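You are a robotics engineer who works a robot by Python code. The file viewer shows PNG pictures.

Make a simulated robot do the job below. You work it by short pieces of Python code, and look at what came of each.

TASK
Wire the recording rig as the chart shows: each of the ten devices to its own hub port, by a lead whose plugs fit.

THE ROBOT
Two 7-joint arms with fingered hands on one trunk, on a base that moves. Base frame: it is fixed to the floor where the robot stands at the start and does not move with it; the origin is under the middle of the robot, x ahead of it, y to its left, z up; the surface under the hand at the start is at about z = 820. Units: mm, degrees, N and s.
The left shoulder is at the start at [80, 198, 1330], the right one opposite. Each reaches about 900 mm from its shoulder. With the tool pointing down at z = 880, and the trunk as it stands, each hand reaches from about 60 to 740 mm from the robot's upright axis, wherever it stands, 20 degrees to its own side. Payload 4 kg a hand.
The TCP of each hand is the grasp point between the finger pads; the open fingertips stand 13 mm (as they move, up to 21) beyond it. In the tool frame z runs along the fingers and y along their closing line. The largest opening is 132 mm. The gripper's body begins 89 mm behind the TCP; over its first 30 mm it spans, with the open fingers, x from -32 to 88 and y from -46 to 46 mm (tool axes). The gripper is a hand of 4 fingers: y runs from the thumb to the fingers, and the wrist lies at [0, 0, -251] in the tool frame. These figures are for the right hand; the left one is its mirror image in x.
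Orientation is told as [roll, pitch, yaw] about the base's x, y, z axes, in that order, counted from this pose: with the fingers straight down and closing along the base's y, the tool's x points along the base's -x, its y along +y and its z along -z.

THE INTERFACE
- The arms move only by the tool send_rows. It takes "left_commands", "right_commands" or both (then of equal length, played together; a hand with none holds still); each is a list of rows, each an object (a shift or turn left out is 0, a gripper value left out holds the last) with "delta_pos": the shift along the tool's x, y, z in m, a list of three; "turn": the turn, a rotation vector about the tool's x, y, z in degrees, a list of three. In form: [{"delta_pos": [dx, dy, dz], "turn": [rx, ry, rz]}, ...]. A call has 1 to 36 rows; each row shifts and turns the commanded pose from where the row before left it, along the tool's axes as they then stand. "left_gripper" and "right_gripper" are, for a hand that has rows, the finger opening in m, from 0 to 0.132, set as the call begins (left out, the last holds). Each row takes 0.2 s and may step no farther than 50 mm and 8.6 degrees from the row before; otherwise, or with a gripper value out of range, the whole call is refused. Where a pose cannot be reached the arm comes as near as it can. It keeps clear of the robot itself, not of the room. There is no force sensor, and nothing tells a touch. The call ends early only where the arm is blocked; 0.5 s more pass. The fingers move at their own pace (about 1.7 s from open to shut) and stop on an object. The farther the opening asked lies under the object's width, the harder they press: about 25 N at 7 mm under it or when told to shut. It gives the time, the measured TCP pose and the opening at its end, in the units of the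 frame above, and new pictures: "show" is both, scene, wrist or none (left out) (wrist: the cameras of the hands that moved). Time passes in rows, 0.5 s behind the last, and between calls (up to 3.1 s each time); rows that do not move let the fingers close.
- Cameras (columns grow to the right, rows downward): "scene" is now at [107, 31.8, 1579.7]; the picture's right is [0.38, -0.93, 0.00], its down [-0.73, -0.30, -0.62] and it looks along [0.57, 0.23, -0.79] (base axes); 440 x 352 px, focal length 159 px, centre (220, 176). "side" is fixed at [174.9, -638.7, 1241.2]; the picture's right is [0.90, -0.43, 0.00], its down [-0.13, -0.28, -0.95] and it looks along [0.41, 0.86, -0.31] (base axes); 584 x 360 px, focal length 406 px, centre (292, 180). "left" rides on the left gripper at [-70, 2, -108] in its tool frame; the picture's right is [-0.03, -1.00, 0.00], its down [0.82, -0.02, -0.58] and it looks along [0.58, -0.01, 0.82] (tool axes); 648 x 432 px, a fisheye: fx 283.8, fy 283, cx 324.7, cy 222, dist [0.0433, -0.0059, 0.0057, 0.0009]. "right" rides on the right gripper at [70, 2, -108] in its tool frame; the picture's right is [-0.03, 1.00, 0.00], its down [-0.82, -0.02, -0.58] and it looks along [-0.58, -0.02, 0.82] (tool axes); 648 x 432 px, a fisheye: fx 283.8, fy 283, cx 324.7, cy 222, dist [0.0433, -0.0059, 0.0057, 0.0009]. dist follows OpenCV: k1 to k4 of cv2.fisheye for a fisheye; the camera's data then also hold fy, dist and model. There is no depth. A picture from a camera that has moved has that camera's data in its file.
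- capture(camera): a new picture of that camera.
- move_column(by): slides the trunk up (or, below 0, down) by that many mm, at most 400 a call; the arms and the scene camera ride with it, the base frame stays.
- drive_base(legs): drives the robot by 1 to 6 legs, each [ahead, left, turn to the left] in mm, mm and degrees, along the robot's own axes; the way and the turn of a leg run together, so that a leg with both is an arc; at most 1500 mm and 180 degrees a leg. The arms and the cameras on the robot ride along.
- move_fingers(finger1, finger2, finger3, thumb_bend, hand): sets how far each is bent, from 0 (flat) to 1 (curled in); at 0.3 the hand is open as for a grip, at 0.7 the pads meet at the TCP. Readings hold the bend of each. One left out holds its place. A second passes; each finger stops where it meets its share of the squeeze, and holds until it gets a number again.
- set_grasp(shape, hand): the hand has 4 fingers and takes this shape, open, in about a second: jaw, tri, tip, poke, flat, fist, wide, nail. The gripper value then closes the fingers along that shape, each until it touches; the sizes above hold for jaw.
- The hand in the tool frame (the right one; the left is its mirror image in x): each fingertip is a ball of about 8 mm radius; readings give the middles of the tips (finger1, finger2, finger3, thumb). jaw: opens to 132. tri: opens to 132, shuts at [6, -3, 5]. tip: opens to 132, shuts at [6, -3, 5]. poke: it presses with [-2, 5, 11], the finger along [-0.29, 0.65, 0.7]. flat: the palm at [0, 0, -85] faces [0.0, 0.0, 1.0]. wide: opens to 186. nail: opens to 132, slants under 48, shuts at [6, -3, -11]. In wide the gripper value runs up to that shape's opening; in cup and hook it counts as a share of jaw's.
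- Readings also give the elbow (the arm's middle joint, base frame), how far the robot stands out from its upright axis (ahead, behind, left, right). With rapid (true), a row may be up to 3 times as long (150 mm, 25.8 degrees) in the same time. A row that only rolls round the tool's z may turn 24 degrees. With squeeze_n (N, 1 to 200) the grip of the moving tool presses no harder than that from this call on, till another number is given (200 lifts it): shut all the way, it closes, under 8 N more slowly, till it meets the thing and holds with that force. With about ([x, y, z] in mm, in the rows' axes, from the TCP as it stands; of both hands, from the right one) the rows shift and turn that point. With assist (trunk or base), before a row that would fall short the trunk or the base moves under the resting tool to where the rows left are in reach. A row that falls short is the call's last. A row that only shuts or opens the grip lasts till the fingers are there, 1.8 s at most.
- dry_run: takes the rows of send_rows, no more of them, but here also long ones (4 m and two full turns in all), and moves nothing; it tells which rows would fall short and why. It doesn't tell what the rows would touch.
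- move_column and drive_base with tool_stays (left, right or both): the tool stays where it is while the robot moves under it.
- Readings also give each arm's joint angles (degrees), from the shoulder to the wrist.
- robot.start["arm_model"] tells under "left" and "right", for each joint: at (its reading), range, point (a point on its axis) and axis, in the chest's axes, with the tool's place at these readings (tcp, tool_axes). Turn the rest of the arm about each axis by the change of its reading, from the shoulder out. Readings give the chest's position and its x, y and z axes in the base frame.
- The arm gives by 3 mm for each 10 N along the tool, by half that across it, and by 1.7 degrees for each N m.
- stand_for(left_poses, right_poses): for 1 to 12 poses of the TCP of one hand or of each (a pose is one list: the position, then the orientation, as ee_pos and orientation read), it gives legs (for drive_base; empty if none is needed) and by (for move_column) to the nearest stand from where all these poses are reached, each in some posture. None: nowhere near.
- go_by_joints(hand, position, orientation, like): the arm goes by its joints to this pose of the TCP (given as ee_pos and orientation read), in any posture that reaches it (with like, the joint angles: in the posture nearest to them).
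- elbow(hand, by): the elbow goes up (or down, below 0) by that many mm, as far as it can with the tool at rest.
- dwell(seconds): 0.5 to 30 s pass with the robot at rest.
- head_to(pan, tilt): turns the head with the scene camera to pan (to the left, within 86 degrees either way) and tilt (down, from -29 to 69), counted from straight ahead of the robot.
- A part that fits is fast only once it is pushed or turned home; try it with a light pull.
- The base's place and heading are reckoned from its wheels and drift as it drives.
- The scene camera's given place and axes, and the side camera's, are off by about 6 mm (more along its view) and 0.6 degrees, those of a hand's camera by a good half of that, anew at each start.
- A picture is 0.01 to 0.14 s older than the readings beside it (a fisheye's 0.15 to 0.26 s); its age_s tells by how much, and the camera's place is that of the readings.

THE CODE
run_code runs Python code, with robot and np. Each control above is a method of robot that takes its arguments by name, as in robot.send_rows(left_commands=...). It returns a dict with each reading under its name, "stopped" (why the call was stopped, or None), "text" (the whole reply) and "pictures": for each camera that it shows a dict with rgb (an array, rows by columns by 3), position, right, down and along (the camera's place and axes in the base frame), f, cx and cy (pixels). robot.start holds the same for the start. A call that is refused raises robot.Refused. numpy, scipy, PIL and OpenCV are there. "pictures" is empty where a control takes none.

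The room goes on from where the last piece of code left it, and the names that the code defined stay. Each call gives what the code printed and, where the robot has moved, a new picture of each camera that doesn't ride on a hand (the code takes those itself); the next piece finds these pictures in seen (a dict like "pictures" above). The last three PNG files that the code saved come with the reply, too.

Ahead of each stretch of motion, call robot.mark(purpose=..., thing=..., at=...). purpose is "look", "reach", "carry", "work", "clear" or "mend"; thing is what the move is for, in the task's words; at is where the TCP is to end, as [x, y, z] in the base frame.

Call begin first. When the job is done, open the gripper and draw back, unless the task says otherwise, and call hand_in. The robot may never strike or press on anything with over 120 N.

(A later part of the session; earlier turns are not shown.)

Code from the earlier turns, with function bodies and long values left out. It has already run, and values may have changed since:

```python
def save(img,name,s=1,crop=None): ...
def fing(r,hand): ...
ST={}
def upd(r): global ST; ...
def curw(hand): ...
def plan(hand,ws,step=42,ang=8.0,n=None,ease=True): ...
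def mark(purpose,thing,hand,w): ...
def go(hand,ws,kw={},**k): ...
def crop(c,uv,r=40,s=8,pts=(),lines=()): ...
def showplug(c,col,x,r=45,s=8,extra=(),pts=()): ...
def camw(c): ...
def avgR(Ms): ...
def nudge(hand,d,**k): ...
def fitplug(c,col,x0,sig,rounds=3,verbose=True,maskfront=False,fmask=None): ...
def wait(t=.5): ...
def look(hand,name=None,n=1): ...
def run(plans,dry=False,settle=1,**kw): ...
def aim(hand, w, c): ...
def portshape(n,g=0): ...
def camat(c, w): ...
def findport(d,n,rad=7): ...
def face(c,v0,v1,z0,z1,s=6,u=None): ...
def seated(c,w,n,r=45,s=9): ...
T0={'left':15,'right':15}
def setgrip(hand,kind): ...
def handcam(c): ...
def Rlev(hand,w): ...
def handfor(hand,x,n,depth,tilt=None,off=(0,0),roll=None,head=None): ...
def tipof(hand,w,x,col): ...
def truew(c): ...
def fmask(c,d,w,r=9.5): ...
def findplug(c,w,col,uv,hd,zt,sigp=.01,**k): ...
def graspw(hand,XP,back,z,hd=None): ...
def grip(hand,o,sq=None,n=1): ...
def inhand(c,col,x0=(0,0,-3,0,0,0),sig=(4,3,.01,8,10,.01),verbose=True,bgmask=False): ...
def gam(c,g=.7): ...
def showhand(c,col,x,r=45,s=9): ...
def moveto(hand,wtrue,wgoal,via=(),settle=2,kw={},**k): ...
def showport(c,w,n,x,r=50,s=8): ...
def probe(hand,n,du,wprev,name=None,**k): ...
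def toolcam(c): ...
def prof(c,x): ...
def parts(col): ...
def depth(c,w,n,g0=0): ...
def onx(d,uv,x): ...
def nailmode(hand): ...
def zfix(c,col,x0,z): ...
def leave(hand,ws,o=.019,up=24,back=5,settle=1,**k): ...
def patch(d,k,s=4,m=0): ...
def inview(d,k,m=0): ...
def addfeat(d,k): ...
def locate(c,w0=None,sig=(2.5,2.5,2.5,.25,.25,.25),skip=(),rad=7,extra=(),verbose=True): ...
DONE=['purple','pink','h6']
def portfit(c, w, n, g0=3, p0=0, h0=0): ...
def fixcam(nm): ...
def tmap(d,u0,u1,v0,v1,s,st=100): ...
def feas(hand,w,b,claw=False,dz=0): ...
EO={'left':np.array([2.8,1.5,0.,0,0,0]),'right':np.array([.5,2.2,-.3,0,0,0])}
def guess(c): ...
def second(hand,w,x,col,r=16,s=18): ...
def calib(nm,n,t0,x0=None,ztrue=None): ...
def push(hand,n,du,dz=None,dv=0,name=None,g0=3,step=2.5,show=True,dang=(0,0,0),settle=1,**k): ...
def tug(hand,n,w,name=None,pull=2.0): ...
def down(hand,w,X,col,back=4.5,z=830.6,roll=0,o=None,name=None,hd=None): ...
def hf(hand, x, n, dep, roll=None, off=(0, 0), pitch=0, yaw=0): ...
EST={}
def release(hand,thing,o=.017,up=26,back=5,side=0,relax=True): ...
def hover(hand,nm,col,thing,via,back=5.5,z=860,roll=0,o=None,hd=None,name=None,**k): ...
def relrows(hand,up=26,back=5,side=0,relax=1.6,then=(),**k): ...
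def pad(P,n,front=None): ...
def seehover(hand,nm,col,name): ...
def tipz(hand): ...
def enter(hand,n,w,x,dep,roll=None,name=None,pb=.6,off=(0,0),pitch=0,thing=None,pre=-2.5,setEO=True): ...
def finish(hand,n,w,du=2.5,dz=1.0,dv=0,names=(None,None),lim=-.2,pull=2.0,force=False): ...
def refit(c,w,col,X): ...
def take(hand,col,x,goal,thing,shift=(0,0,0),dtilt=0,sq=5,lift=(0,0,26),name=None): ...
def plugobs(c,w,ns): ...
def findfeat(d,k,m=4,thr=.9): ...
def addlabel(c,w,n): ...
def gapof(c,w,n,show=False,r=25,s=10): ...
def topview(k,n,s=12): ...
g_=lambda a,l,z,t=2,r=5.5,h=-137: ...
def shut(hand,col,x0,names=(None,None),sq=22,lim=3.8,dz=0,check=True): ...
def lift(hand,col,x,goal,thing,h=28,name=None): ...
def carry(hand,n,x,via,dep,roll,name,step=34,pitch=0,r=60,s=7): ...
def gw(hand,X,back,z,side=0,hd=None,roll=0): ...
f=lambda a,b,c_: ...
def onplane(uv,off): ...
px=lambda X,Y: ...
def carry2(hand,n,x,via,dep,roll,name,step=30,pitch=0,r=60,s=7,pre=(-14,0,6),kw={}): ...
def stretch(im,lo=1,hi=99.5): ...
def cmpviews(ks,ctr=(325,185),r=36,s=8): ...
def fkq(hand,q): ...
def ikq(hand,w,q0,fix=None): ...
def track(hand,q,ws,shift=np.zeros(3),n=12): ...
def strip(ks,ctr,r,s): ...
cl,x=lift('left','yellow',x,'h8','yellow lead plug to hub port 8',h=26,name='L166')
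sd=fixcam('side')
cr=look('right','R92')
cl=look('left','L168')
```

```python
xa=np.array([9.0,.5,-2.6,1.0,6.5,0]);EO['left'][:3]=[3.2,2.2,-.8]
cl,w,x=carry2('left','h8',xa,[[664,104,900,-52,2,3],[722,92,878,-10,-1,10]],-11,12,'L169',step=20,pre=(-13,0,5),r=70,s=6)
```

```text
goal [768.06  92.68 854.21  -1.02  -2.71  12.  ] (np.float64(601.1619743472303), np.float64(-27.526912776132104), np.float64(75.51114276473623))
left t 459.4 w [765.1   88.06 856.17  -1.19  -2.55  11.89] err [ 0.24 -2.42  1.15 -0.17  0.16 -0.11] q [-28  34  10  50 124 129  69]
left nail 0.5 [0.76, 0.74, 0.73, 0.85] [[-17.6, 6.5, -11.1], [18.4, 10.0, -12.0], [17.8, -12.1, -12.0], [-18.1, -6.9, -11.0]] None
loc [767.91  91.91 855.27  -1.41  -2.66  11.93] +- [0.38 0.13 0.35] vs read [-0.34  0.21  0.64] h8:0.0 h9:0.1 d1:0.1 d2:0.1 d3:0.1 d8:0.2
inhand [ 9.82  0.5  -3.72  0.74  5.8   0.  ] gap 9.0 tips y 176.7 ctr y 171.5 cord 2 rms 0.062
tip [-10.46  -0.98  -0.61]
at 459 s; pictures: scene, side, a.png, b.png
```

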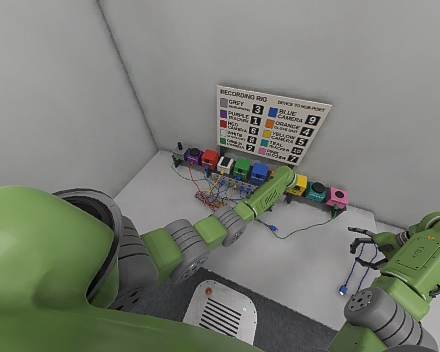

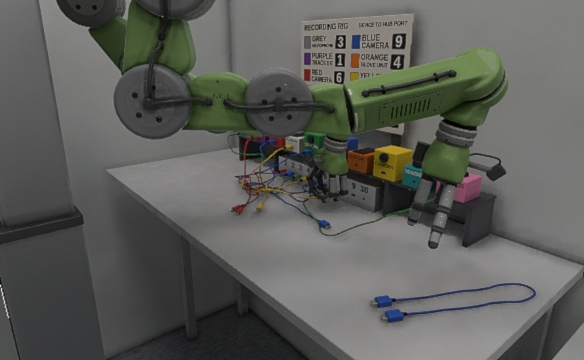

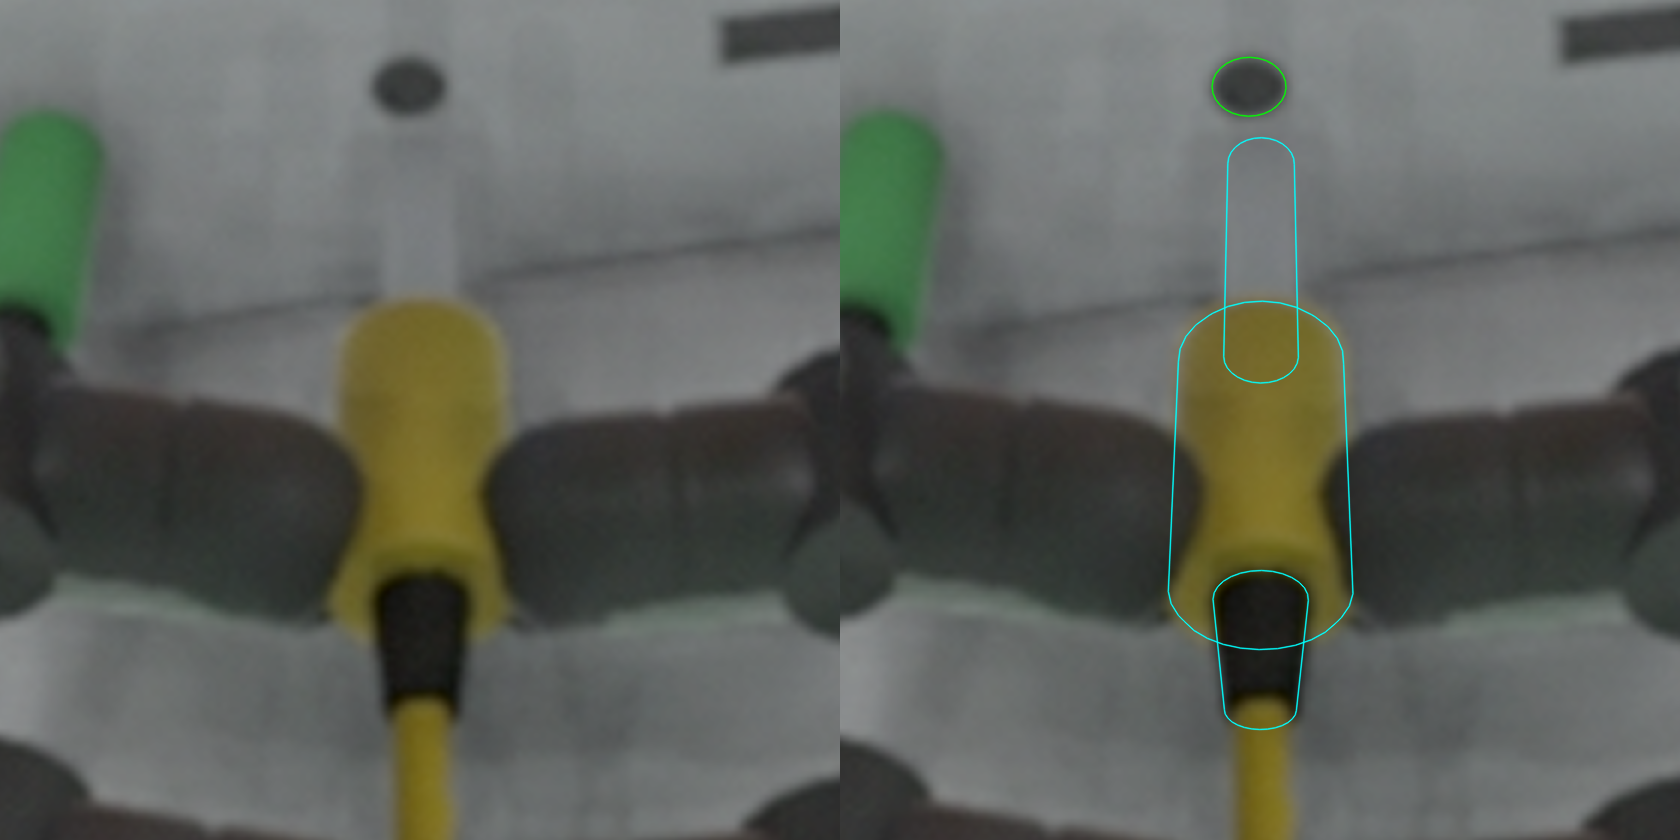

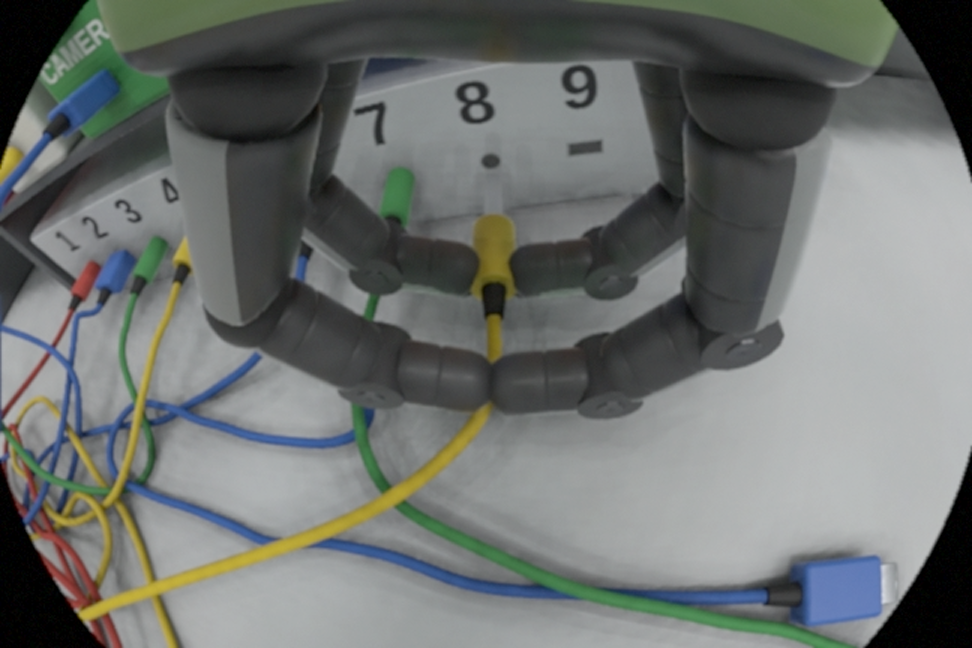

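```python
xa=x-np.array([1.3,0,-1.0,0,0,0])
cl,w,X,x2=enter('left','h8',w,xa,10,roll=12,name='L170',pb=0,thing='yellow lead plug into hub port 8')
save(showport(cl,w,'h8',x2,70,6),'a.png')
```

```text
EO [3.04 1.42 0.25]
left t 461.5 w [786.32  89.38 854.2   -0.5   -2.15  11.79] err [-0.15 -1.84  0.29 -0.14 -0.13 -0.28] q [-27  41   6  45 128 123  73]
h8 gap 19.5 off [-0.05 -0.21] yaw,pitch,roll [ 0.9 -2.6 -0. ]
w [789.36  92.36 854.04  -0.68  -2.11  11.68] goal [789.51  92.65 854.17  -0.75  -1.96  12.  ] give [-0.15 -0.29 -0.13]
inhand [ 9.15  0.53 -3.33  1.1   4.99  0.  ] gap 9.0 tips y 177.0 ctr y 171.9 cord 1 rms 0.058
tip [10.39  0.31 -1.44]
at 462 s; pictures: scene, side, a.png
```

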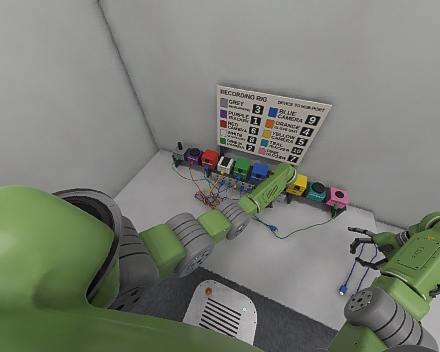

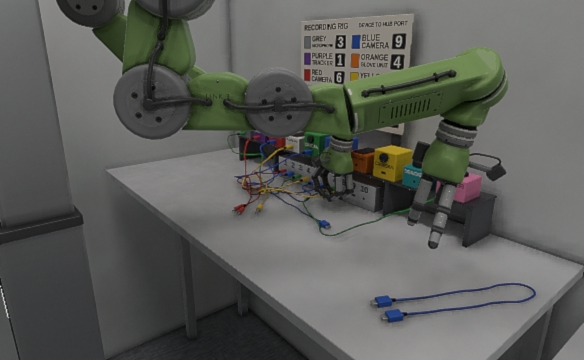

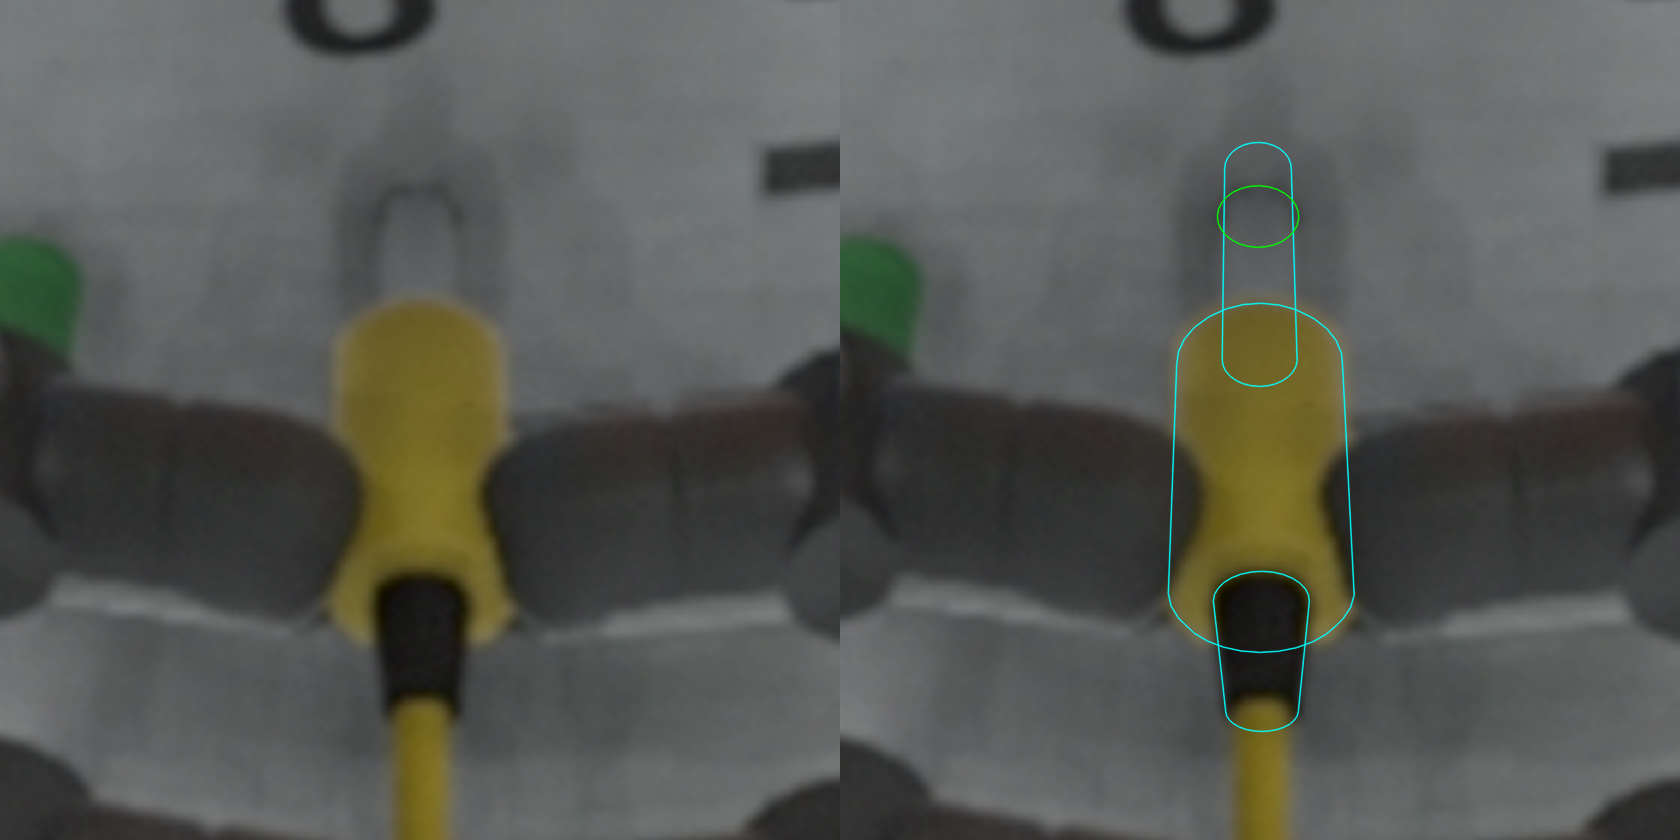

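```python
w_=w.copy()
cl,w,X=push('left','h8',14,dz=.2,dv=.2,name='L171',g0=8,step=3,dang=(0,5.5,0));print('moved',(w-w_)[:3]);save(gam(cl)['rgb'],'b.png',1.5)
```

```text
left t 463.3 w [795.78  88.71 852.76  -0.3    3.27  11.78] err [-4.69 -2.71 -1.36  0.06 -0.22 -0.29] q [-28  38   6  49 128 118  76]
h8 gap 10.3 off [-0.37 -0.02] yaw,pitch,roll [ 0.2 -0.4  0. ]
w [799.57  92.23 852.51  -0.58   3.21  11.97] give [-3.9 -0.6 -1.9] ['h9', 'd1', 'd2', 'd3', 'd4', 'd8', 'd9'] [ 11.5 -11.6]
moved [10.21 -0.13 -1.52]
at 463 s; pictures: scene, side, a.png, b.png
```

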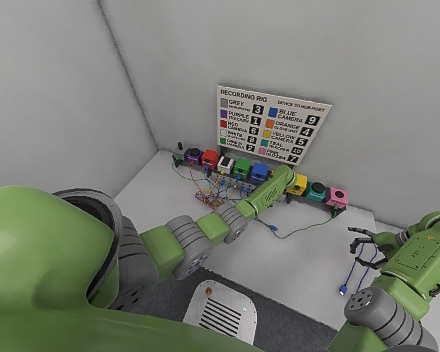

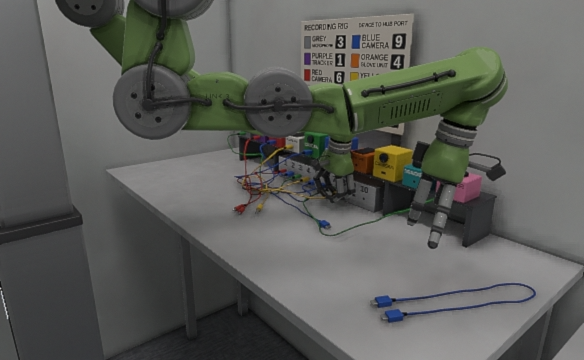

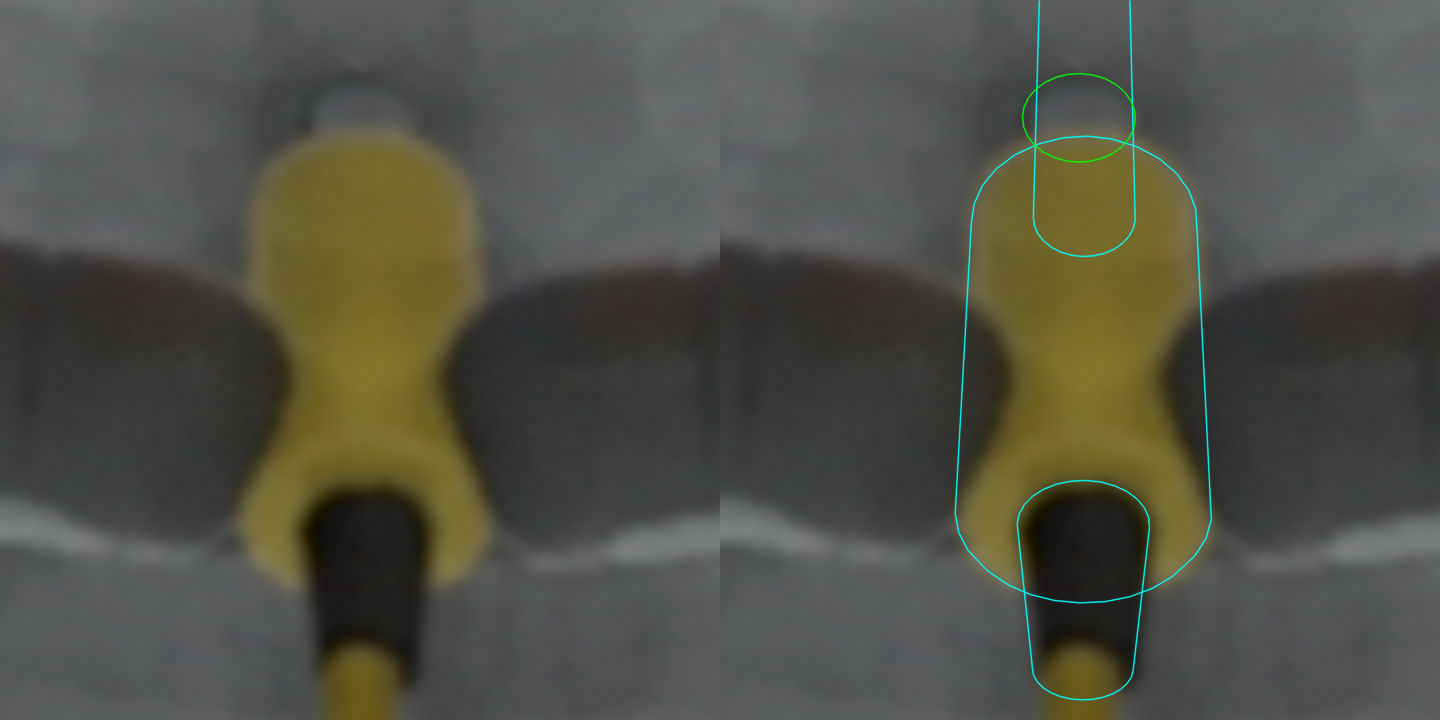

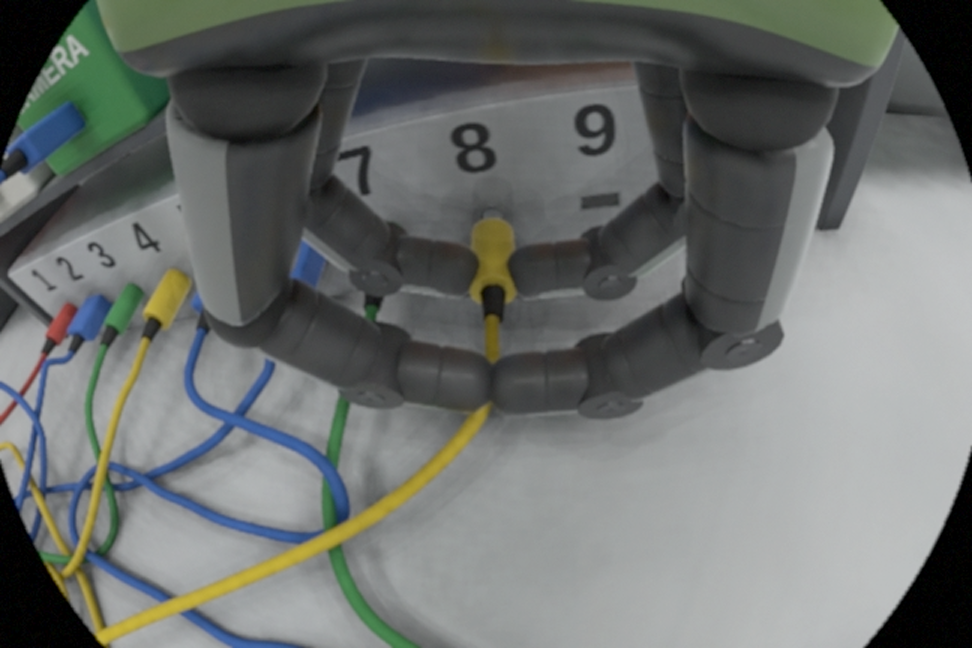

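```python
w_=w.copy()
cl,w,X=push('left','h8',12.0,dz=2.3,dv=.6,name='L172',g0=1,step=2.5,dang=(0,1.8,0));print('moved',(w-w_)[:3]);save(gam(cl)['rgb'],'b.png',1.5)
```

```text
left t 464.7 w [807.34  89.62 852.98  -0.4    4.7   11.76] err [-5.12 -2.4  -3.44 -0.04 -0.59 -0.31] q [-27  40   5  48 130 114  78]
h8 gap -0.7 off [ 0.06 -0.  ] yaw,pitch,roll [ 0.1 -0.3 -0. ]
w [810.28  92.76 853.38  -0.6    4.72  11.65] give [-5.2 -0.7 -3.3] ['d4', 'd8', 'd9', 'd1', 'd2', 'd3'] [ 11.5 -11.6]
moved [10.71  0.53  0.87]
at 465 s; pictures: scene, side, a.png, b.png
```

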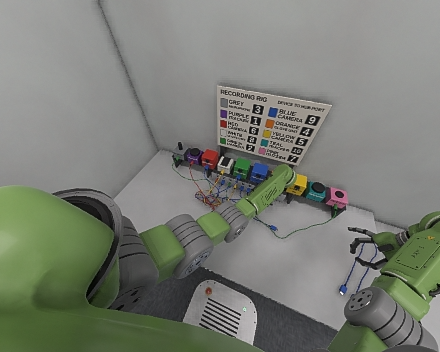

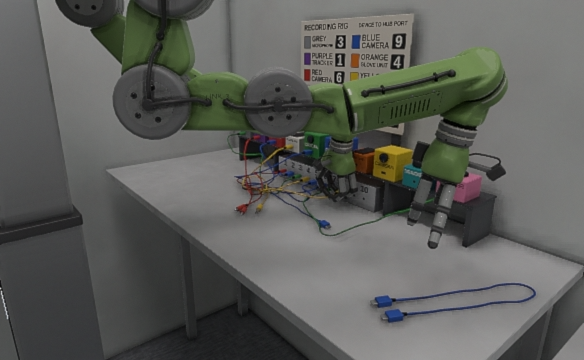

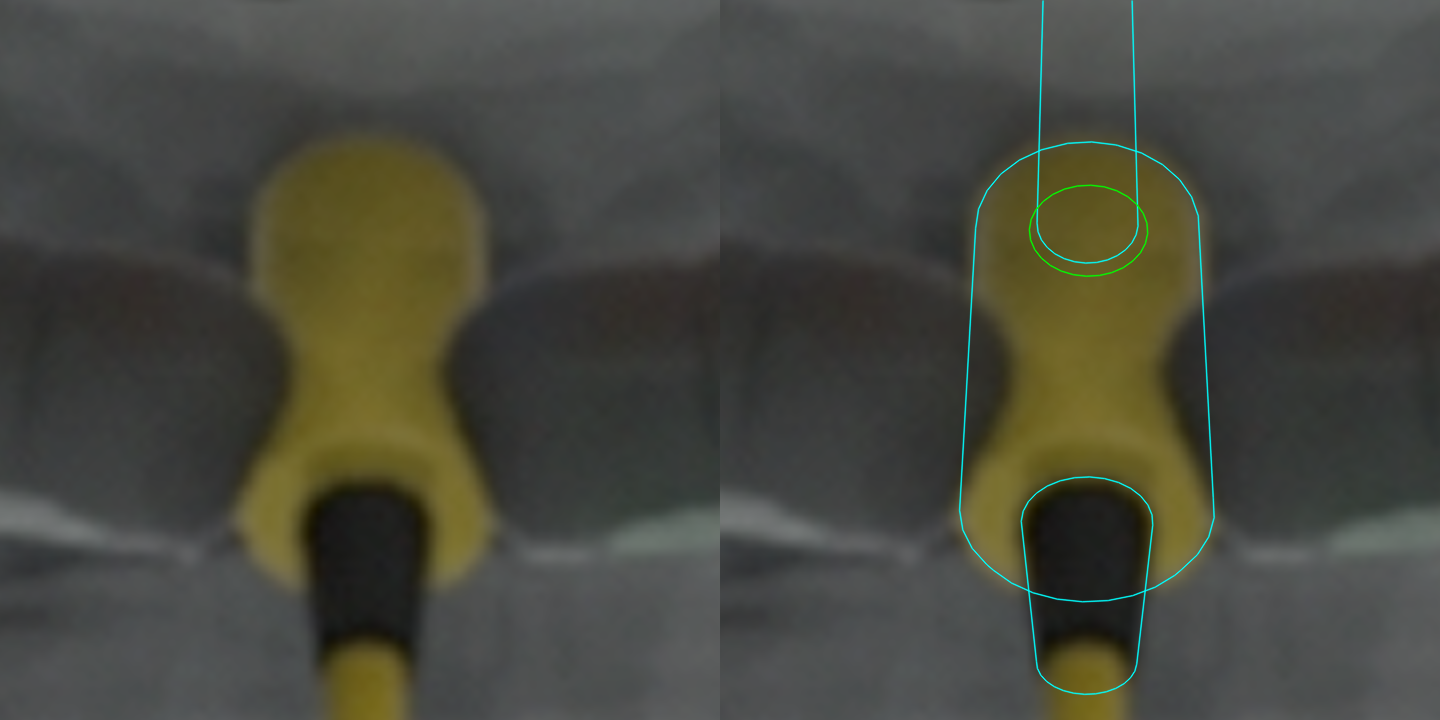

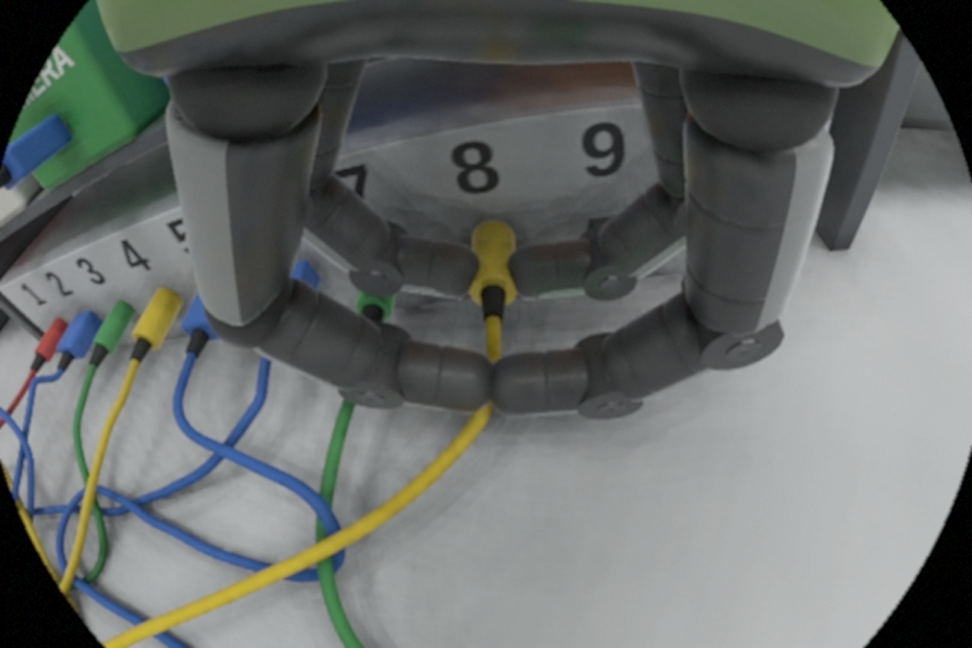

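```python
cl,w,X=finish('left','h8',w,du=2.2,dz=.6,names=('L173','L174'),pull=2.4,lim=-5)
```

```text
left t 465.1 w [807.58  89.67 852.75  -0.42   4.6   11.76] err [-7.09 -2.35 -4.27 -0.07 -0.69 -0.31] q [-27  40   5  48 130 114  78]
h8 gap -0.8 off [ 0.06 -0.  ] yaw,pitch,roll [-0.  -0.1 -0. ]
w [810.3   92.79 853.35  -0.6    4.69  11.64] give [-7.4 -0.7 -3.9] ['d4', 'd8', 'd9', 'd1', 'd2', 'd3'] [ 11.5 -11.6]
advanced [ 0.02  0.03 -0.03]
left t 466.5 w [806.87  89.39 853.03  -0.41   5.21  11.65] err [ 2.01 -2.63  0.89 -0.05 -0.08 -0.42] q [-28  38   6  50 129 115  77]
h8 gap -0.4 off [-0.01  0.  ] yaw,pitch,roll [-0.5  0.6  0. ]
tug: hand moved [-0.71  0.13 -0.62] give [ 1.7 -0.5  0.3]
at 467 s; pictures: scene, side, a.png
```

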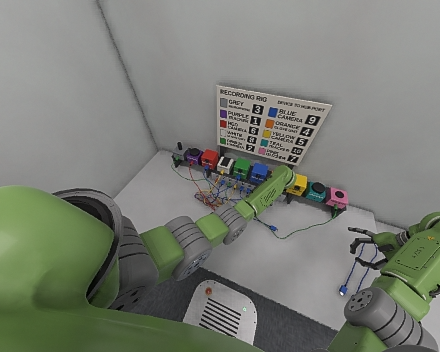

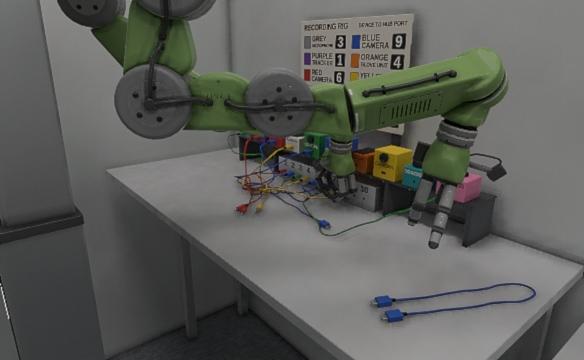

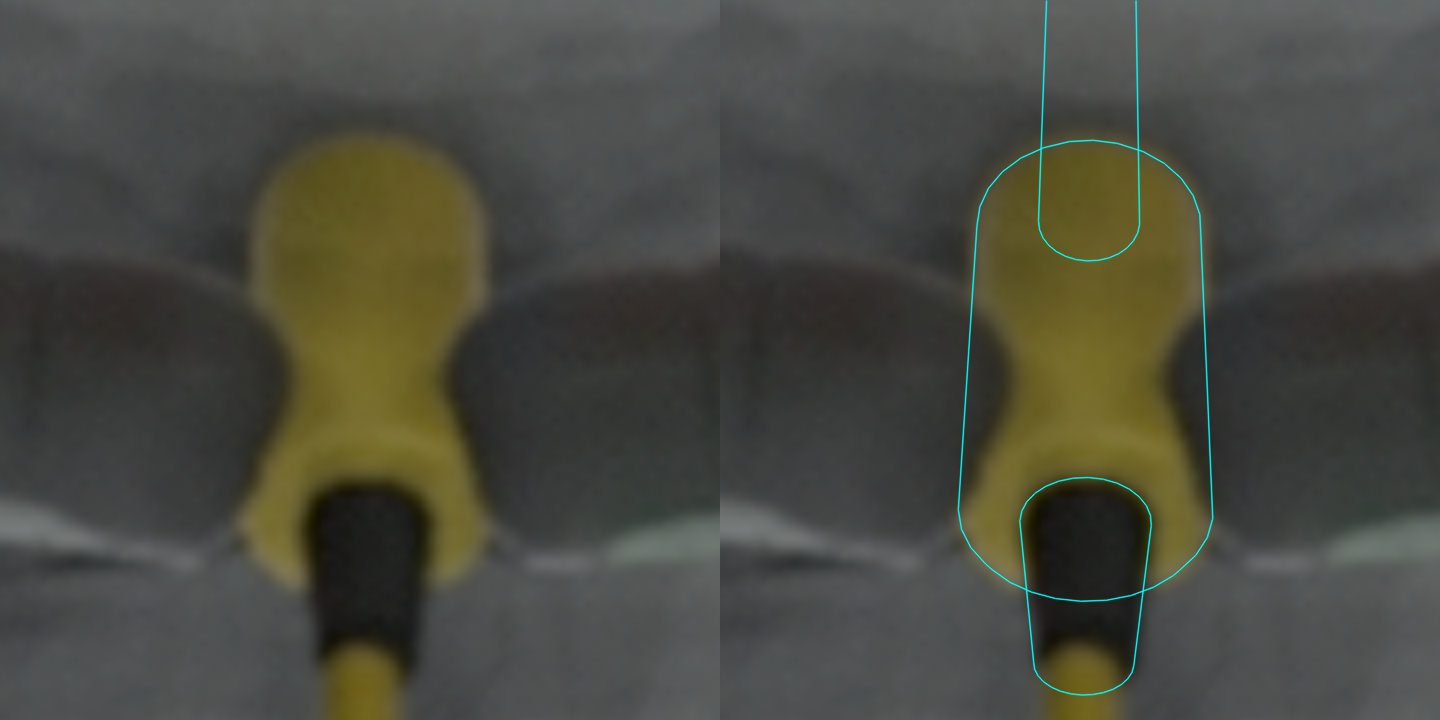

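```python
DONE.append('h8')
sc=fixcam('scene');sd=fixcam('side')
save(tmap(sc,440,850,0,600,2.6,50),'a.png');save(tmap(sd,440,850,0,600,2.6,50),'b.png');save(crop(gam(sd),(265,190),50,12),'c.png')
```

```text
at 467 s; pictures: a.png, b.png, c.png
```

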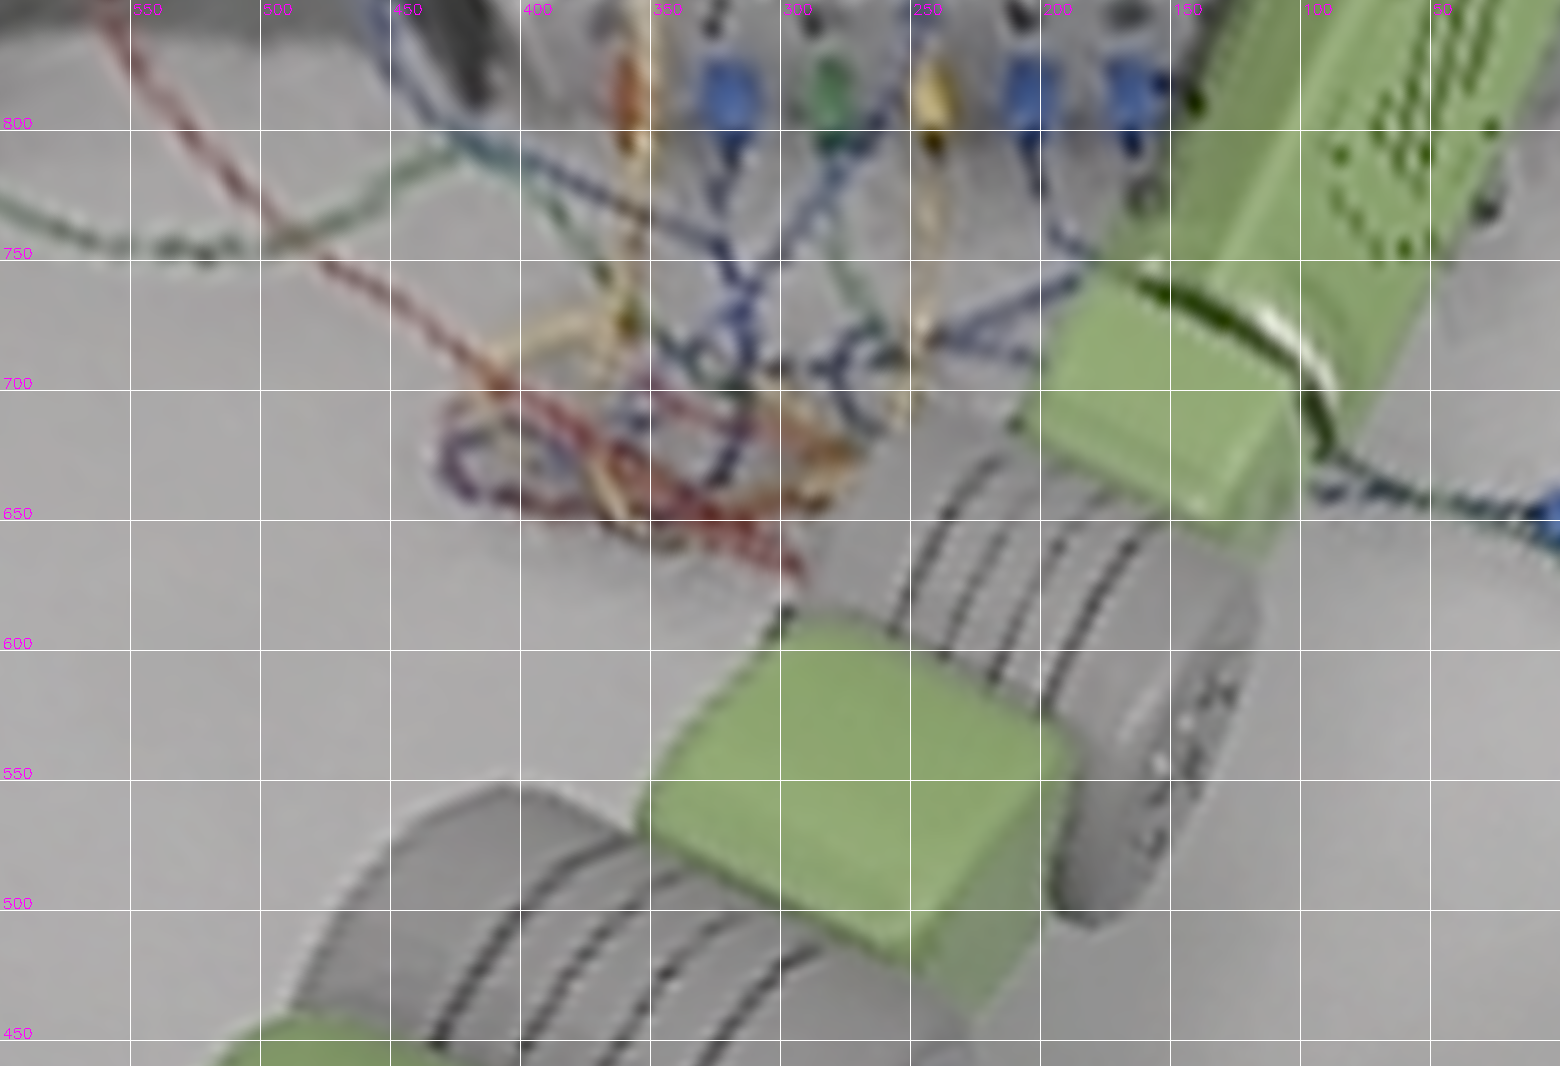

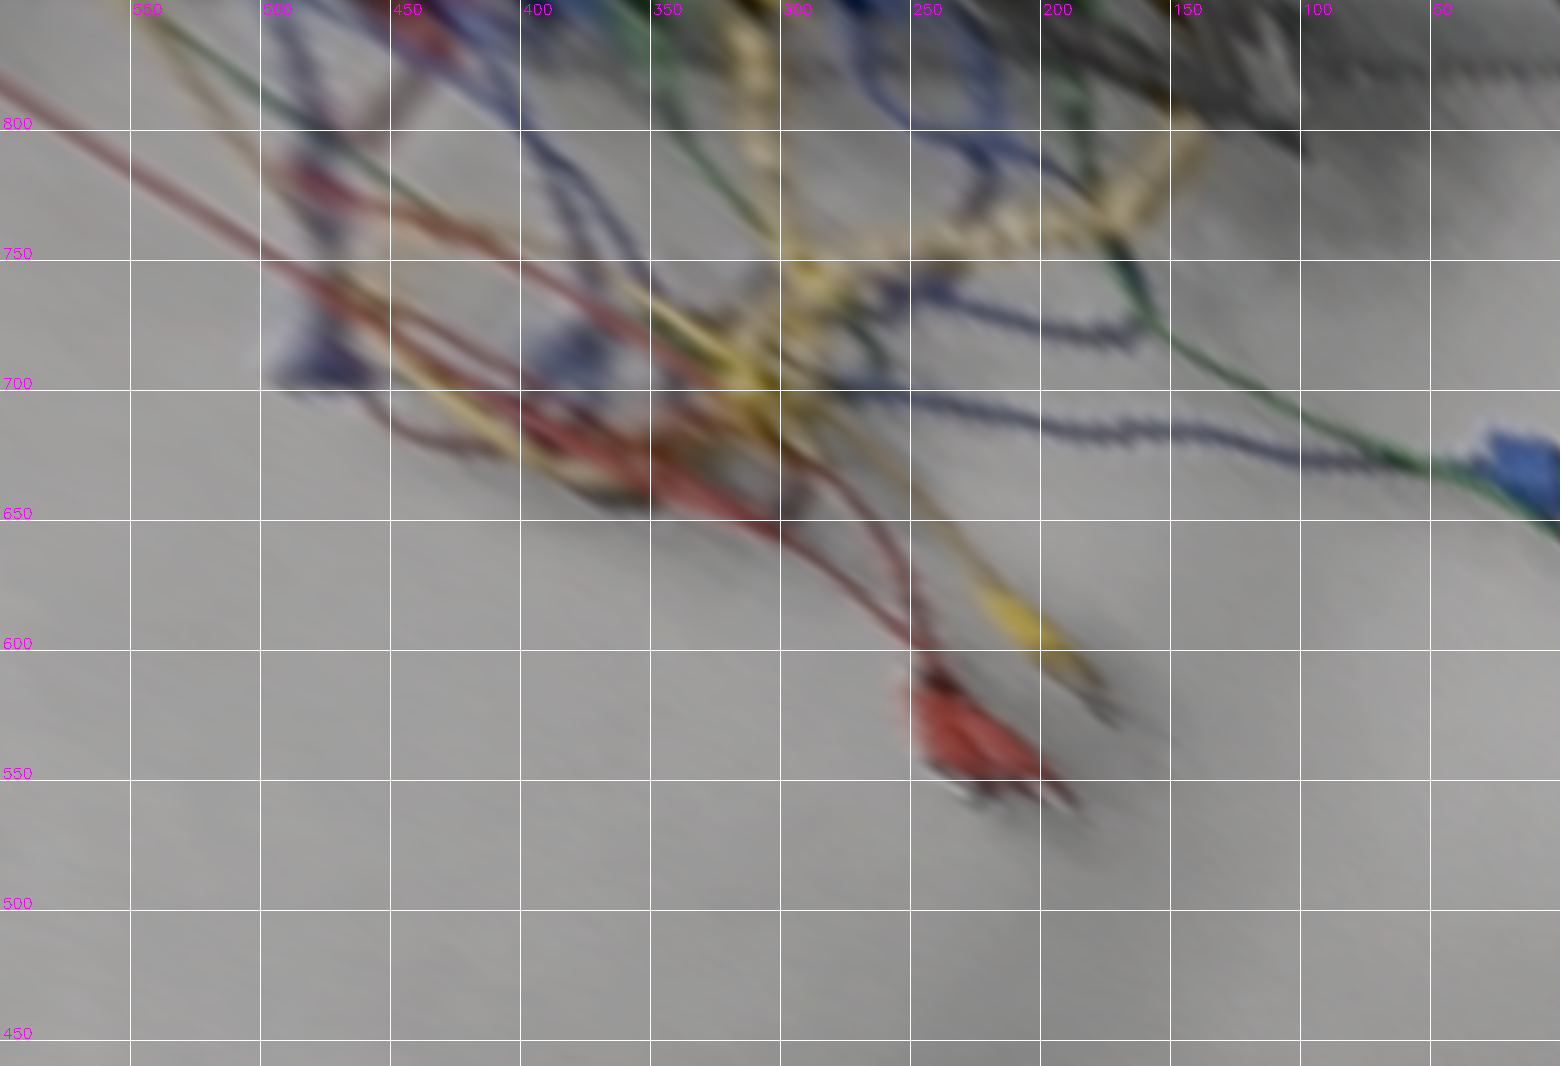

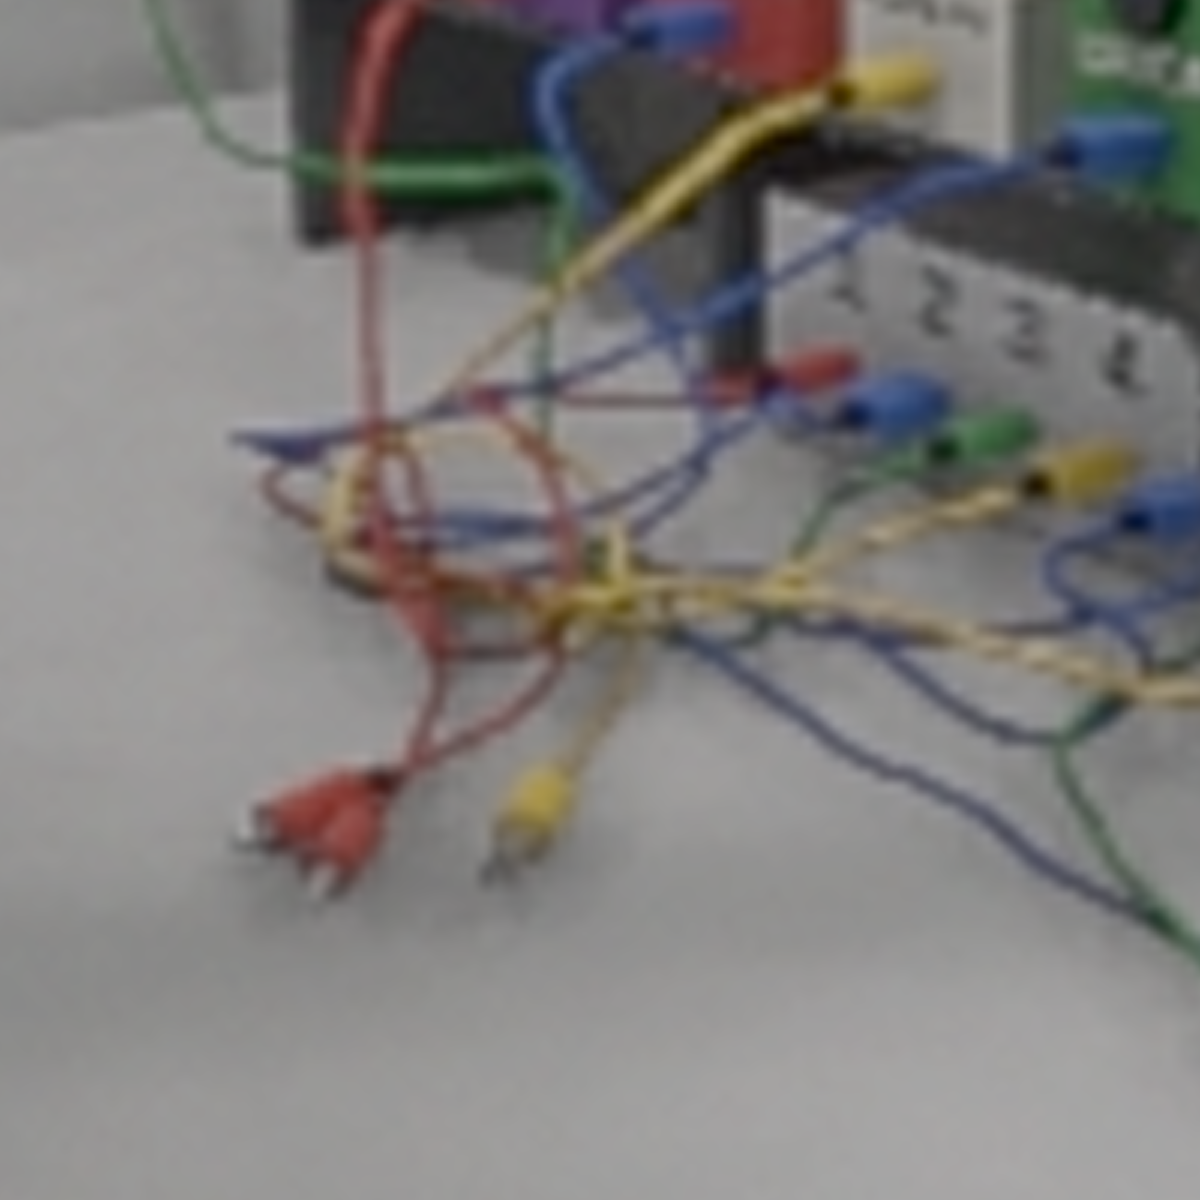

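```python
T0['left']=3
wl=np.array([580,226,884,-140,3,0.])
P1=relrows('left',up=27,back=7,relax=1.6,then=[[765,92,905,-6,6,6],[650,180,912,-75,4,0],wl+[4,0,8,12,0,0],wl],step=30,ang=8.2)
track('left',ST['left_joint angles'],[P1[5],P1[12],P1[-1]],n=6)
mark('clear','hub port 8 plug','left',wl)
r=upd(robot.move_fingers(finger2=.63,finger3=.63,hand='right'));fing(r,'right')
EO['right'][:3]=[2.5,1.5,-1]
wr=graspw('right',EST['BA1'],7,868)-EO['right']
P2=plan('right',[wr+[12,2,25,-6,0,0],wr],n=14)
n=len(P1);print(n,run({'left':P1,'right':pad(P2,n,front=curw('right'))},dry=True))
```

```text
[801.  87. 875.  -0.   5.  12.] [-28.  36.   9.  52. 125. 121.  73.] [ 164.  150. -135.]
    [685. 147. 911. -48.   5.   1.] [-17.  -5.  40.  81. 125. 145.   2.] [  63.  200. -167.]
    [ 580.  226.  884. -140.    3.    0.] [ -8. -32.  64.  75. 128. 141. -96.] [ -10.  208. -143.]
right fingers 186.4 [0.0, 0.63, 0.63, 0.31] [[18.0, 104.9, -13.4], [-18.4, 18.7, 5.4], [-17.5, -19.2, 4.4], [18.8, -98.7, -9.5]] None
25 every row is in reach
at 468 s; pictures: scene, side
```

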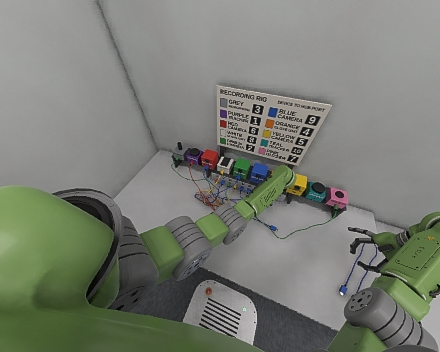

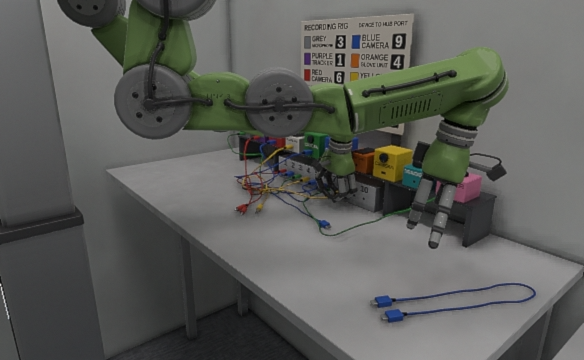

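```python
P2=pad(P2,n,front=curw('right'))
run({'left':P1[:9],'right':P2[:9]},settle=0,left_gripper=.020)
cl=look('left','L175')
mark('reach','blue lead plug for hub port 9','right',graspw('right',EST['BA1'],7,831))
run({'left':P1[9:],'right':P2[9:]},settle=2)
save(gam(cl)['rgb'],'c.png',1.5)
cl=look('left','L176');wl_=locate(cl,guess(cl));save(gam(cl)['rgb'],'b.png',2)
cr=look('right','R93');w=locate(cr,guess(cr))
XA=findplug(cr,w,'blue',EST['BA1'][:3],154,819.5);XA=refit(cr,w,'blue',XA);XA2=findplug(cr,w,'blue',EST['BA2'][:3],154,XA[2]-5);print(XA,XA2,w)
save(np.vstack([showplug(gam(camat(cr,w)),'blue',XA,60,5),showplug(gam(camat(cr,w)),'blue',XA2,60,5)]),'a.png')
```

```text
left t 471.1 w [734.64 104.53 909.7  -16.07   6.01   3.78] err [-1.59  0.2   1.79  0.13  0.17 -0.02] q [-25  11  27  76 122 138  44]
right t 471.1 w [ 610.37 -282.65  947.85  119.67   12.3    -0.29] err [ 0.09  0.22  0.13 -0.14 -0.2  -0.2 ] q [  34  -12   89   26  125  149 -123]
left t 475.5 w [ 579.62  223.08  885.87 -140.36    2.8     0.1 ] err [-0.38 -2.92  1.87 -0.36 -0.2   0.1 ] q [ -9 -32  64  75 128 140 -94]
right t 475.5 w [ 526.99 -300.28  867.93  154.14   14.7     0.  ] err [-0.47  0.43 -1.07 -0.13 -0.3   0.  ] q [  36  -24   86   32  125  138 -153]
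no landmarks
no landmarks
plug [ 526.47 -297.35  824.5   153.88    0.      0.  ] +- [0.05 0.04 0.01 0.15 0.01 0.01] rms 0.058
plug [ 526.54 -297.38  824.58  153.88    0.      0.  ] +- [0.23 0.12 0.28 0.15 0.01 0.01] rms 0.058
plug [ 508.42 -333.9   824.58  154.32    0.      0.  ] +- [0.05 0.04 0.01 0.15 0.01 0.01] rms 0.076
[ 526.54 -297.38  824.58  153.88    0.      0.  ] [ 508.42 -333.9   824.58  154.32    0.      0.  ] [ 530.19 -298.69  867.71  154.2    14.89    0.02]
at 475 s; pictures: scene, side, c.png, b.png, a.png
```

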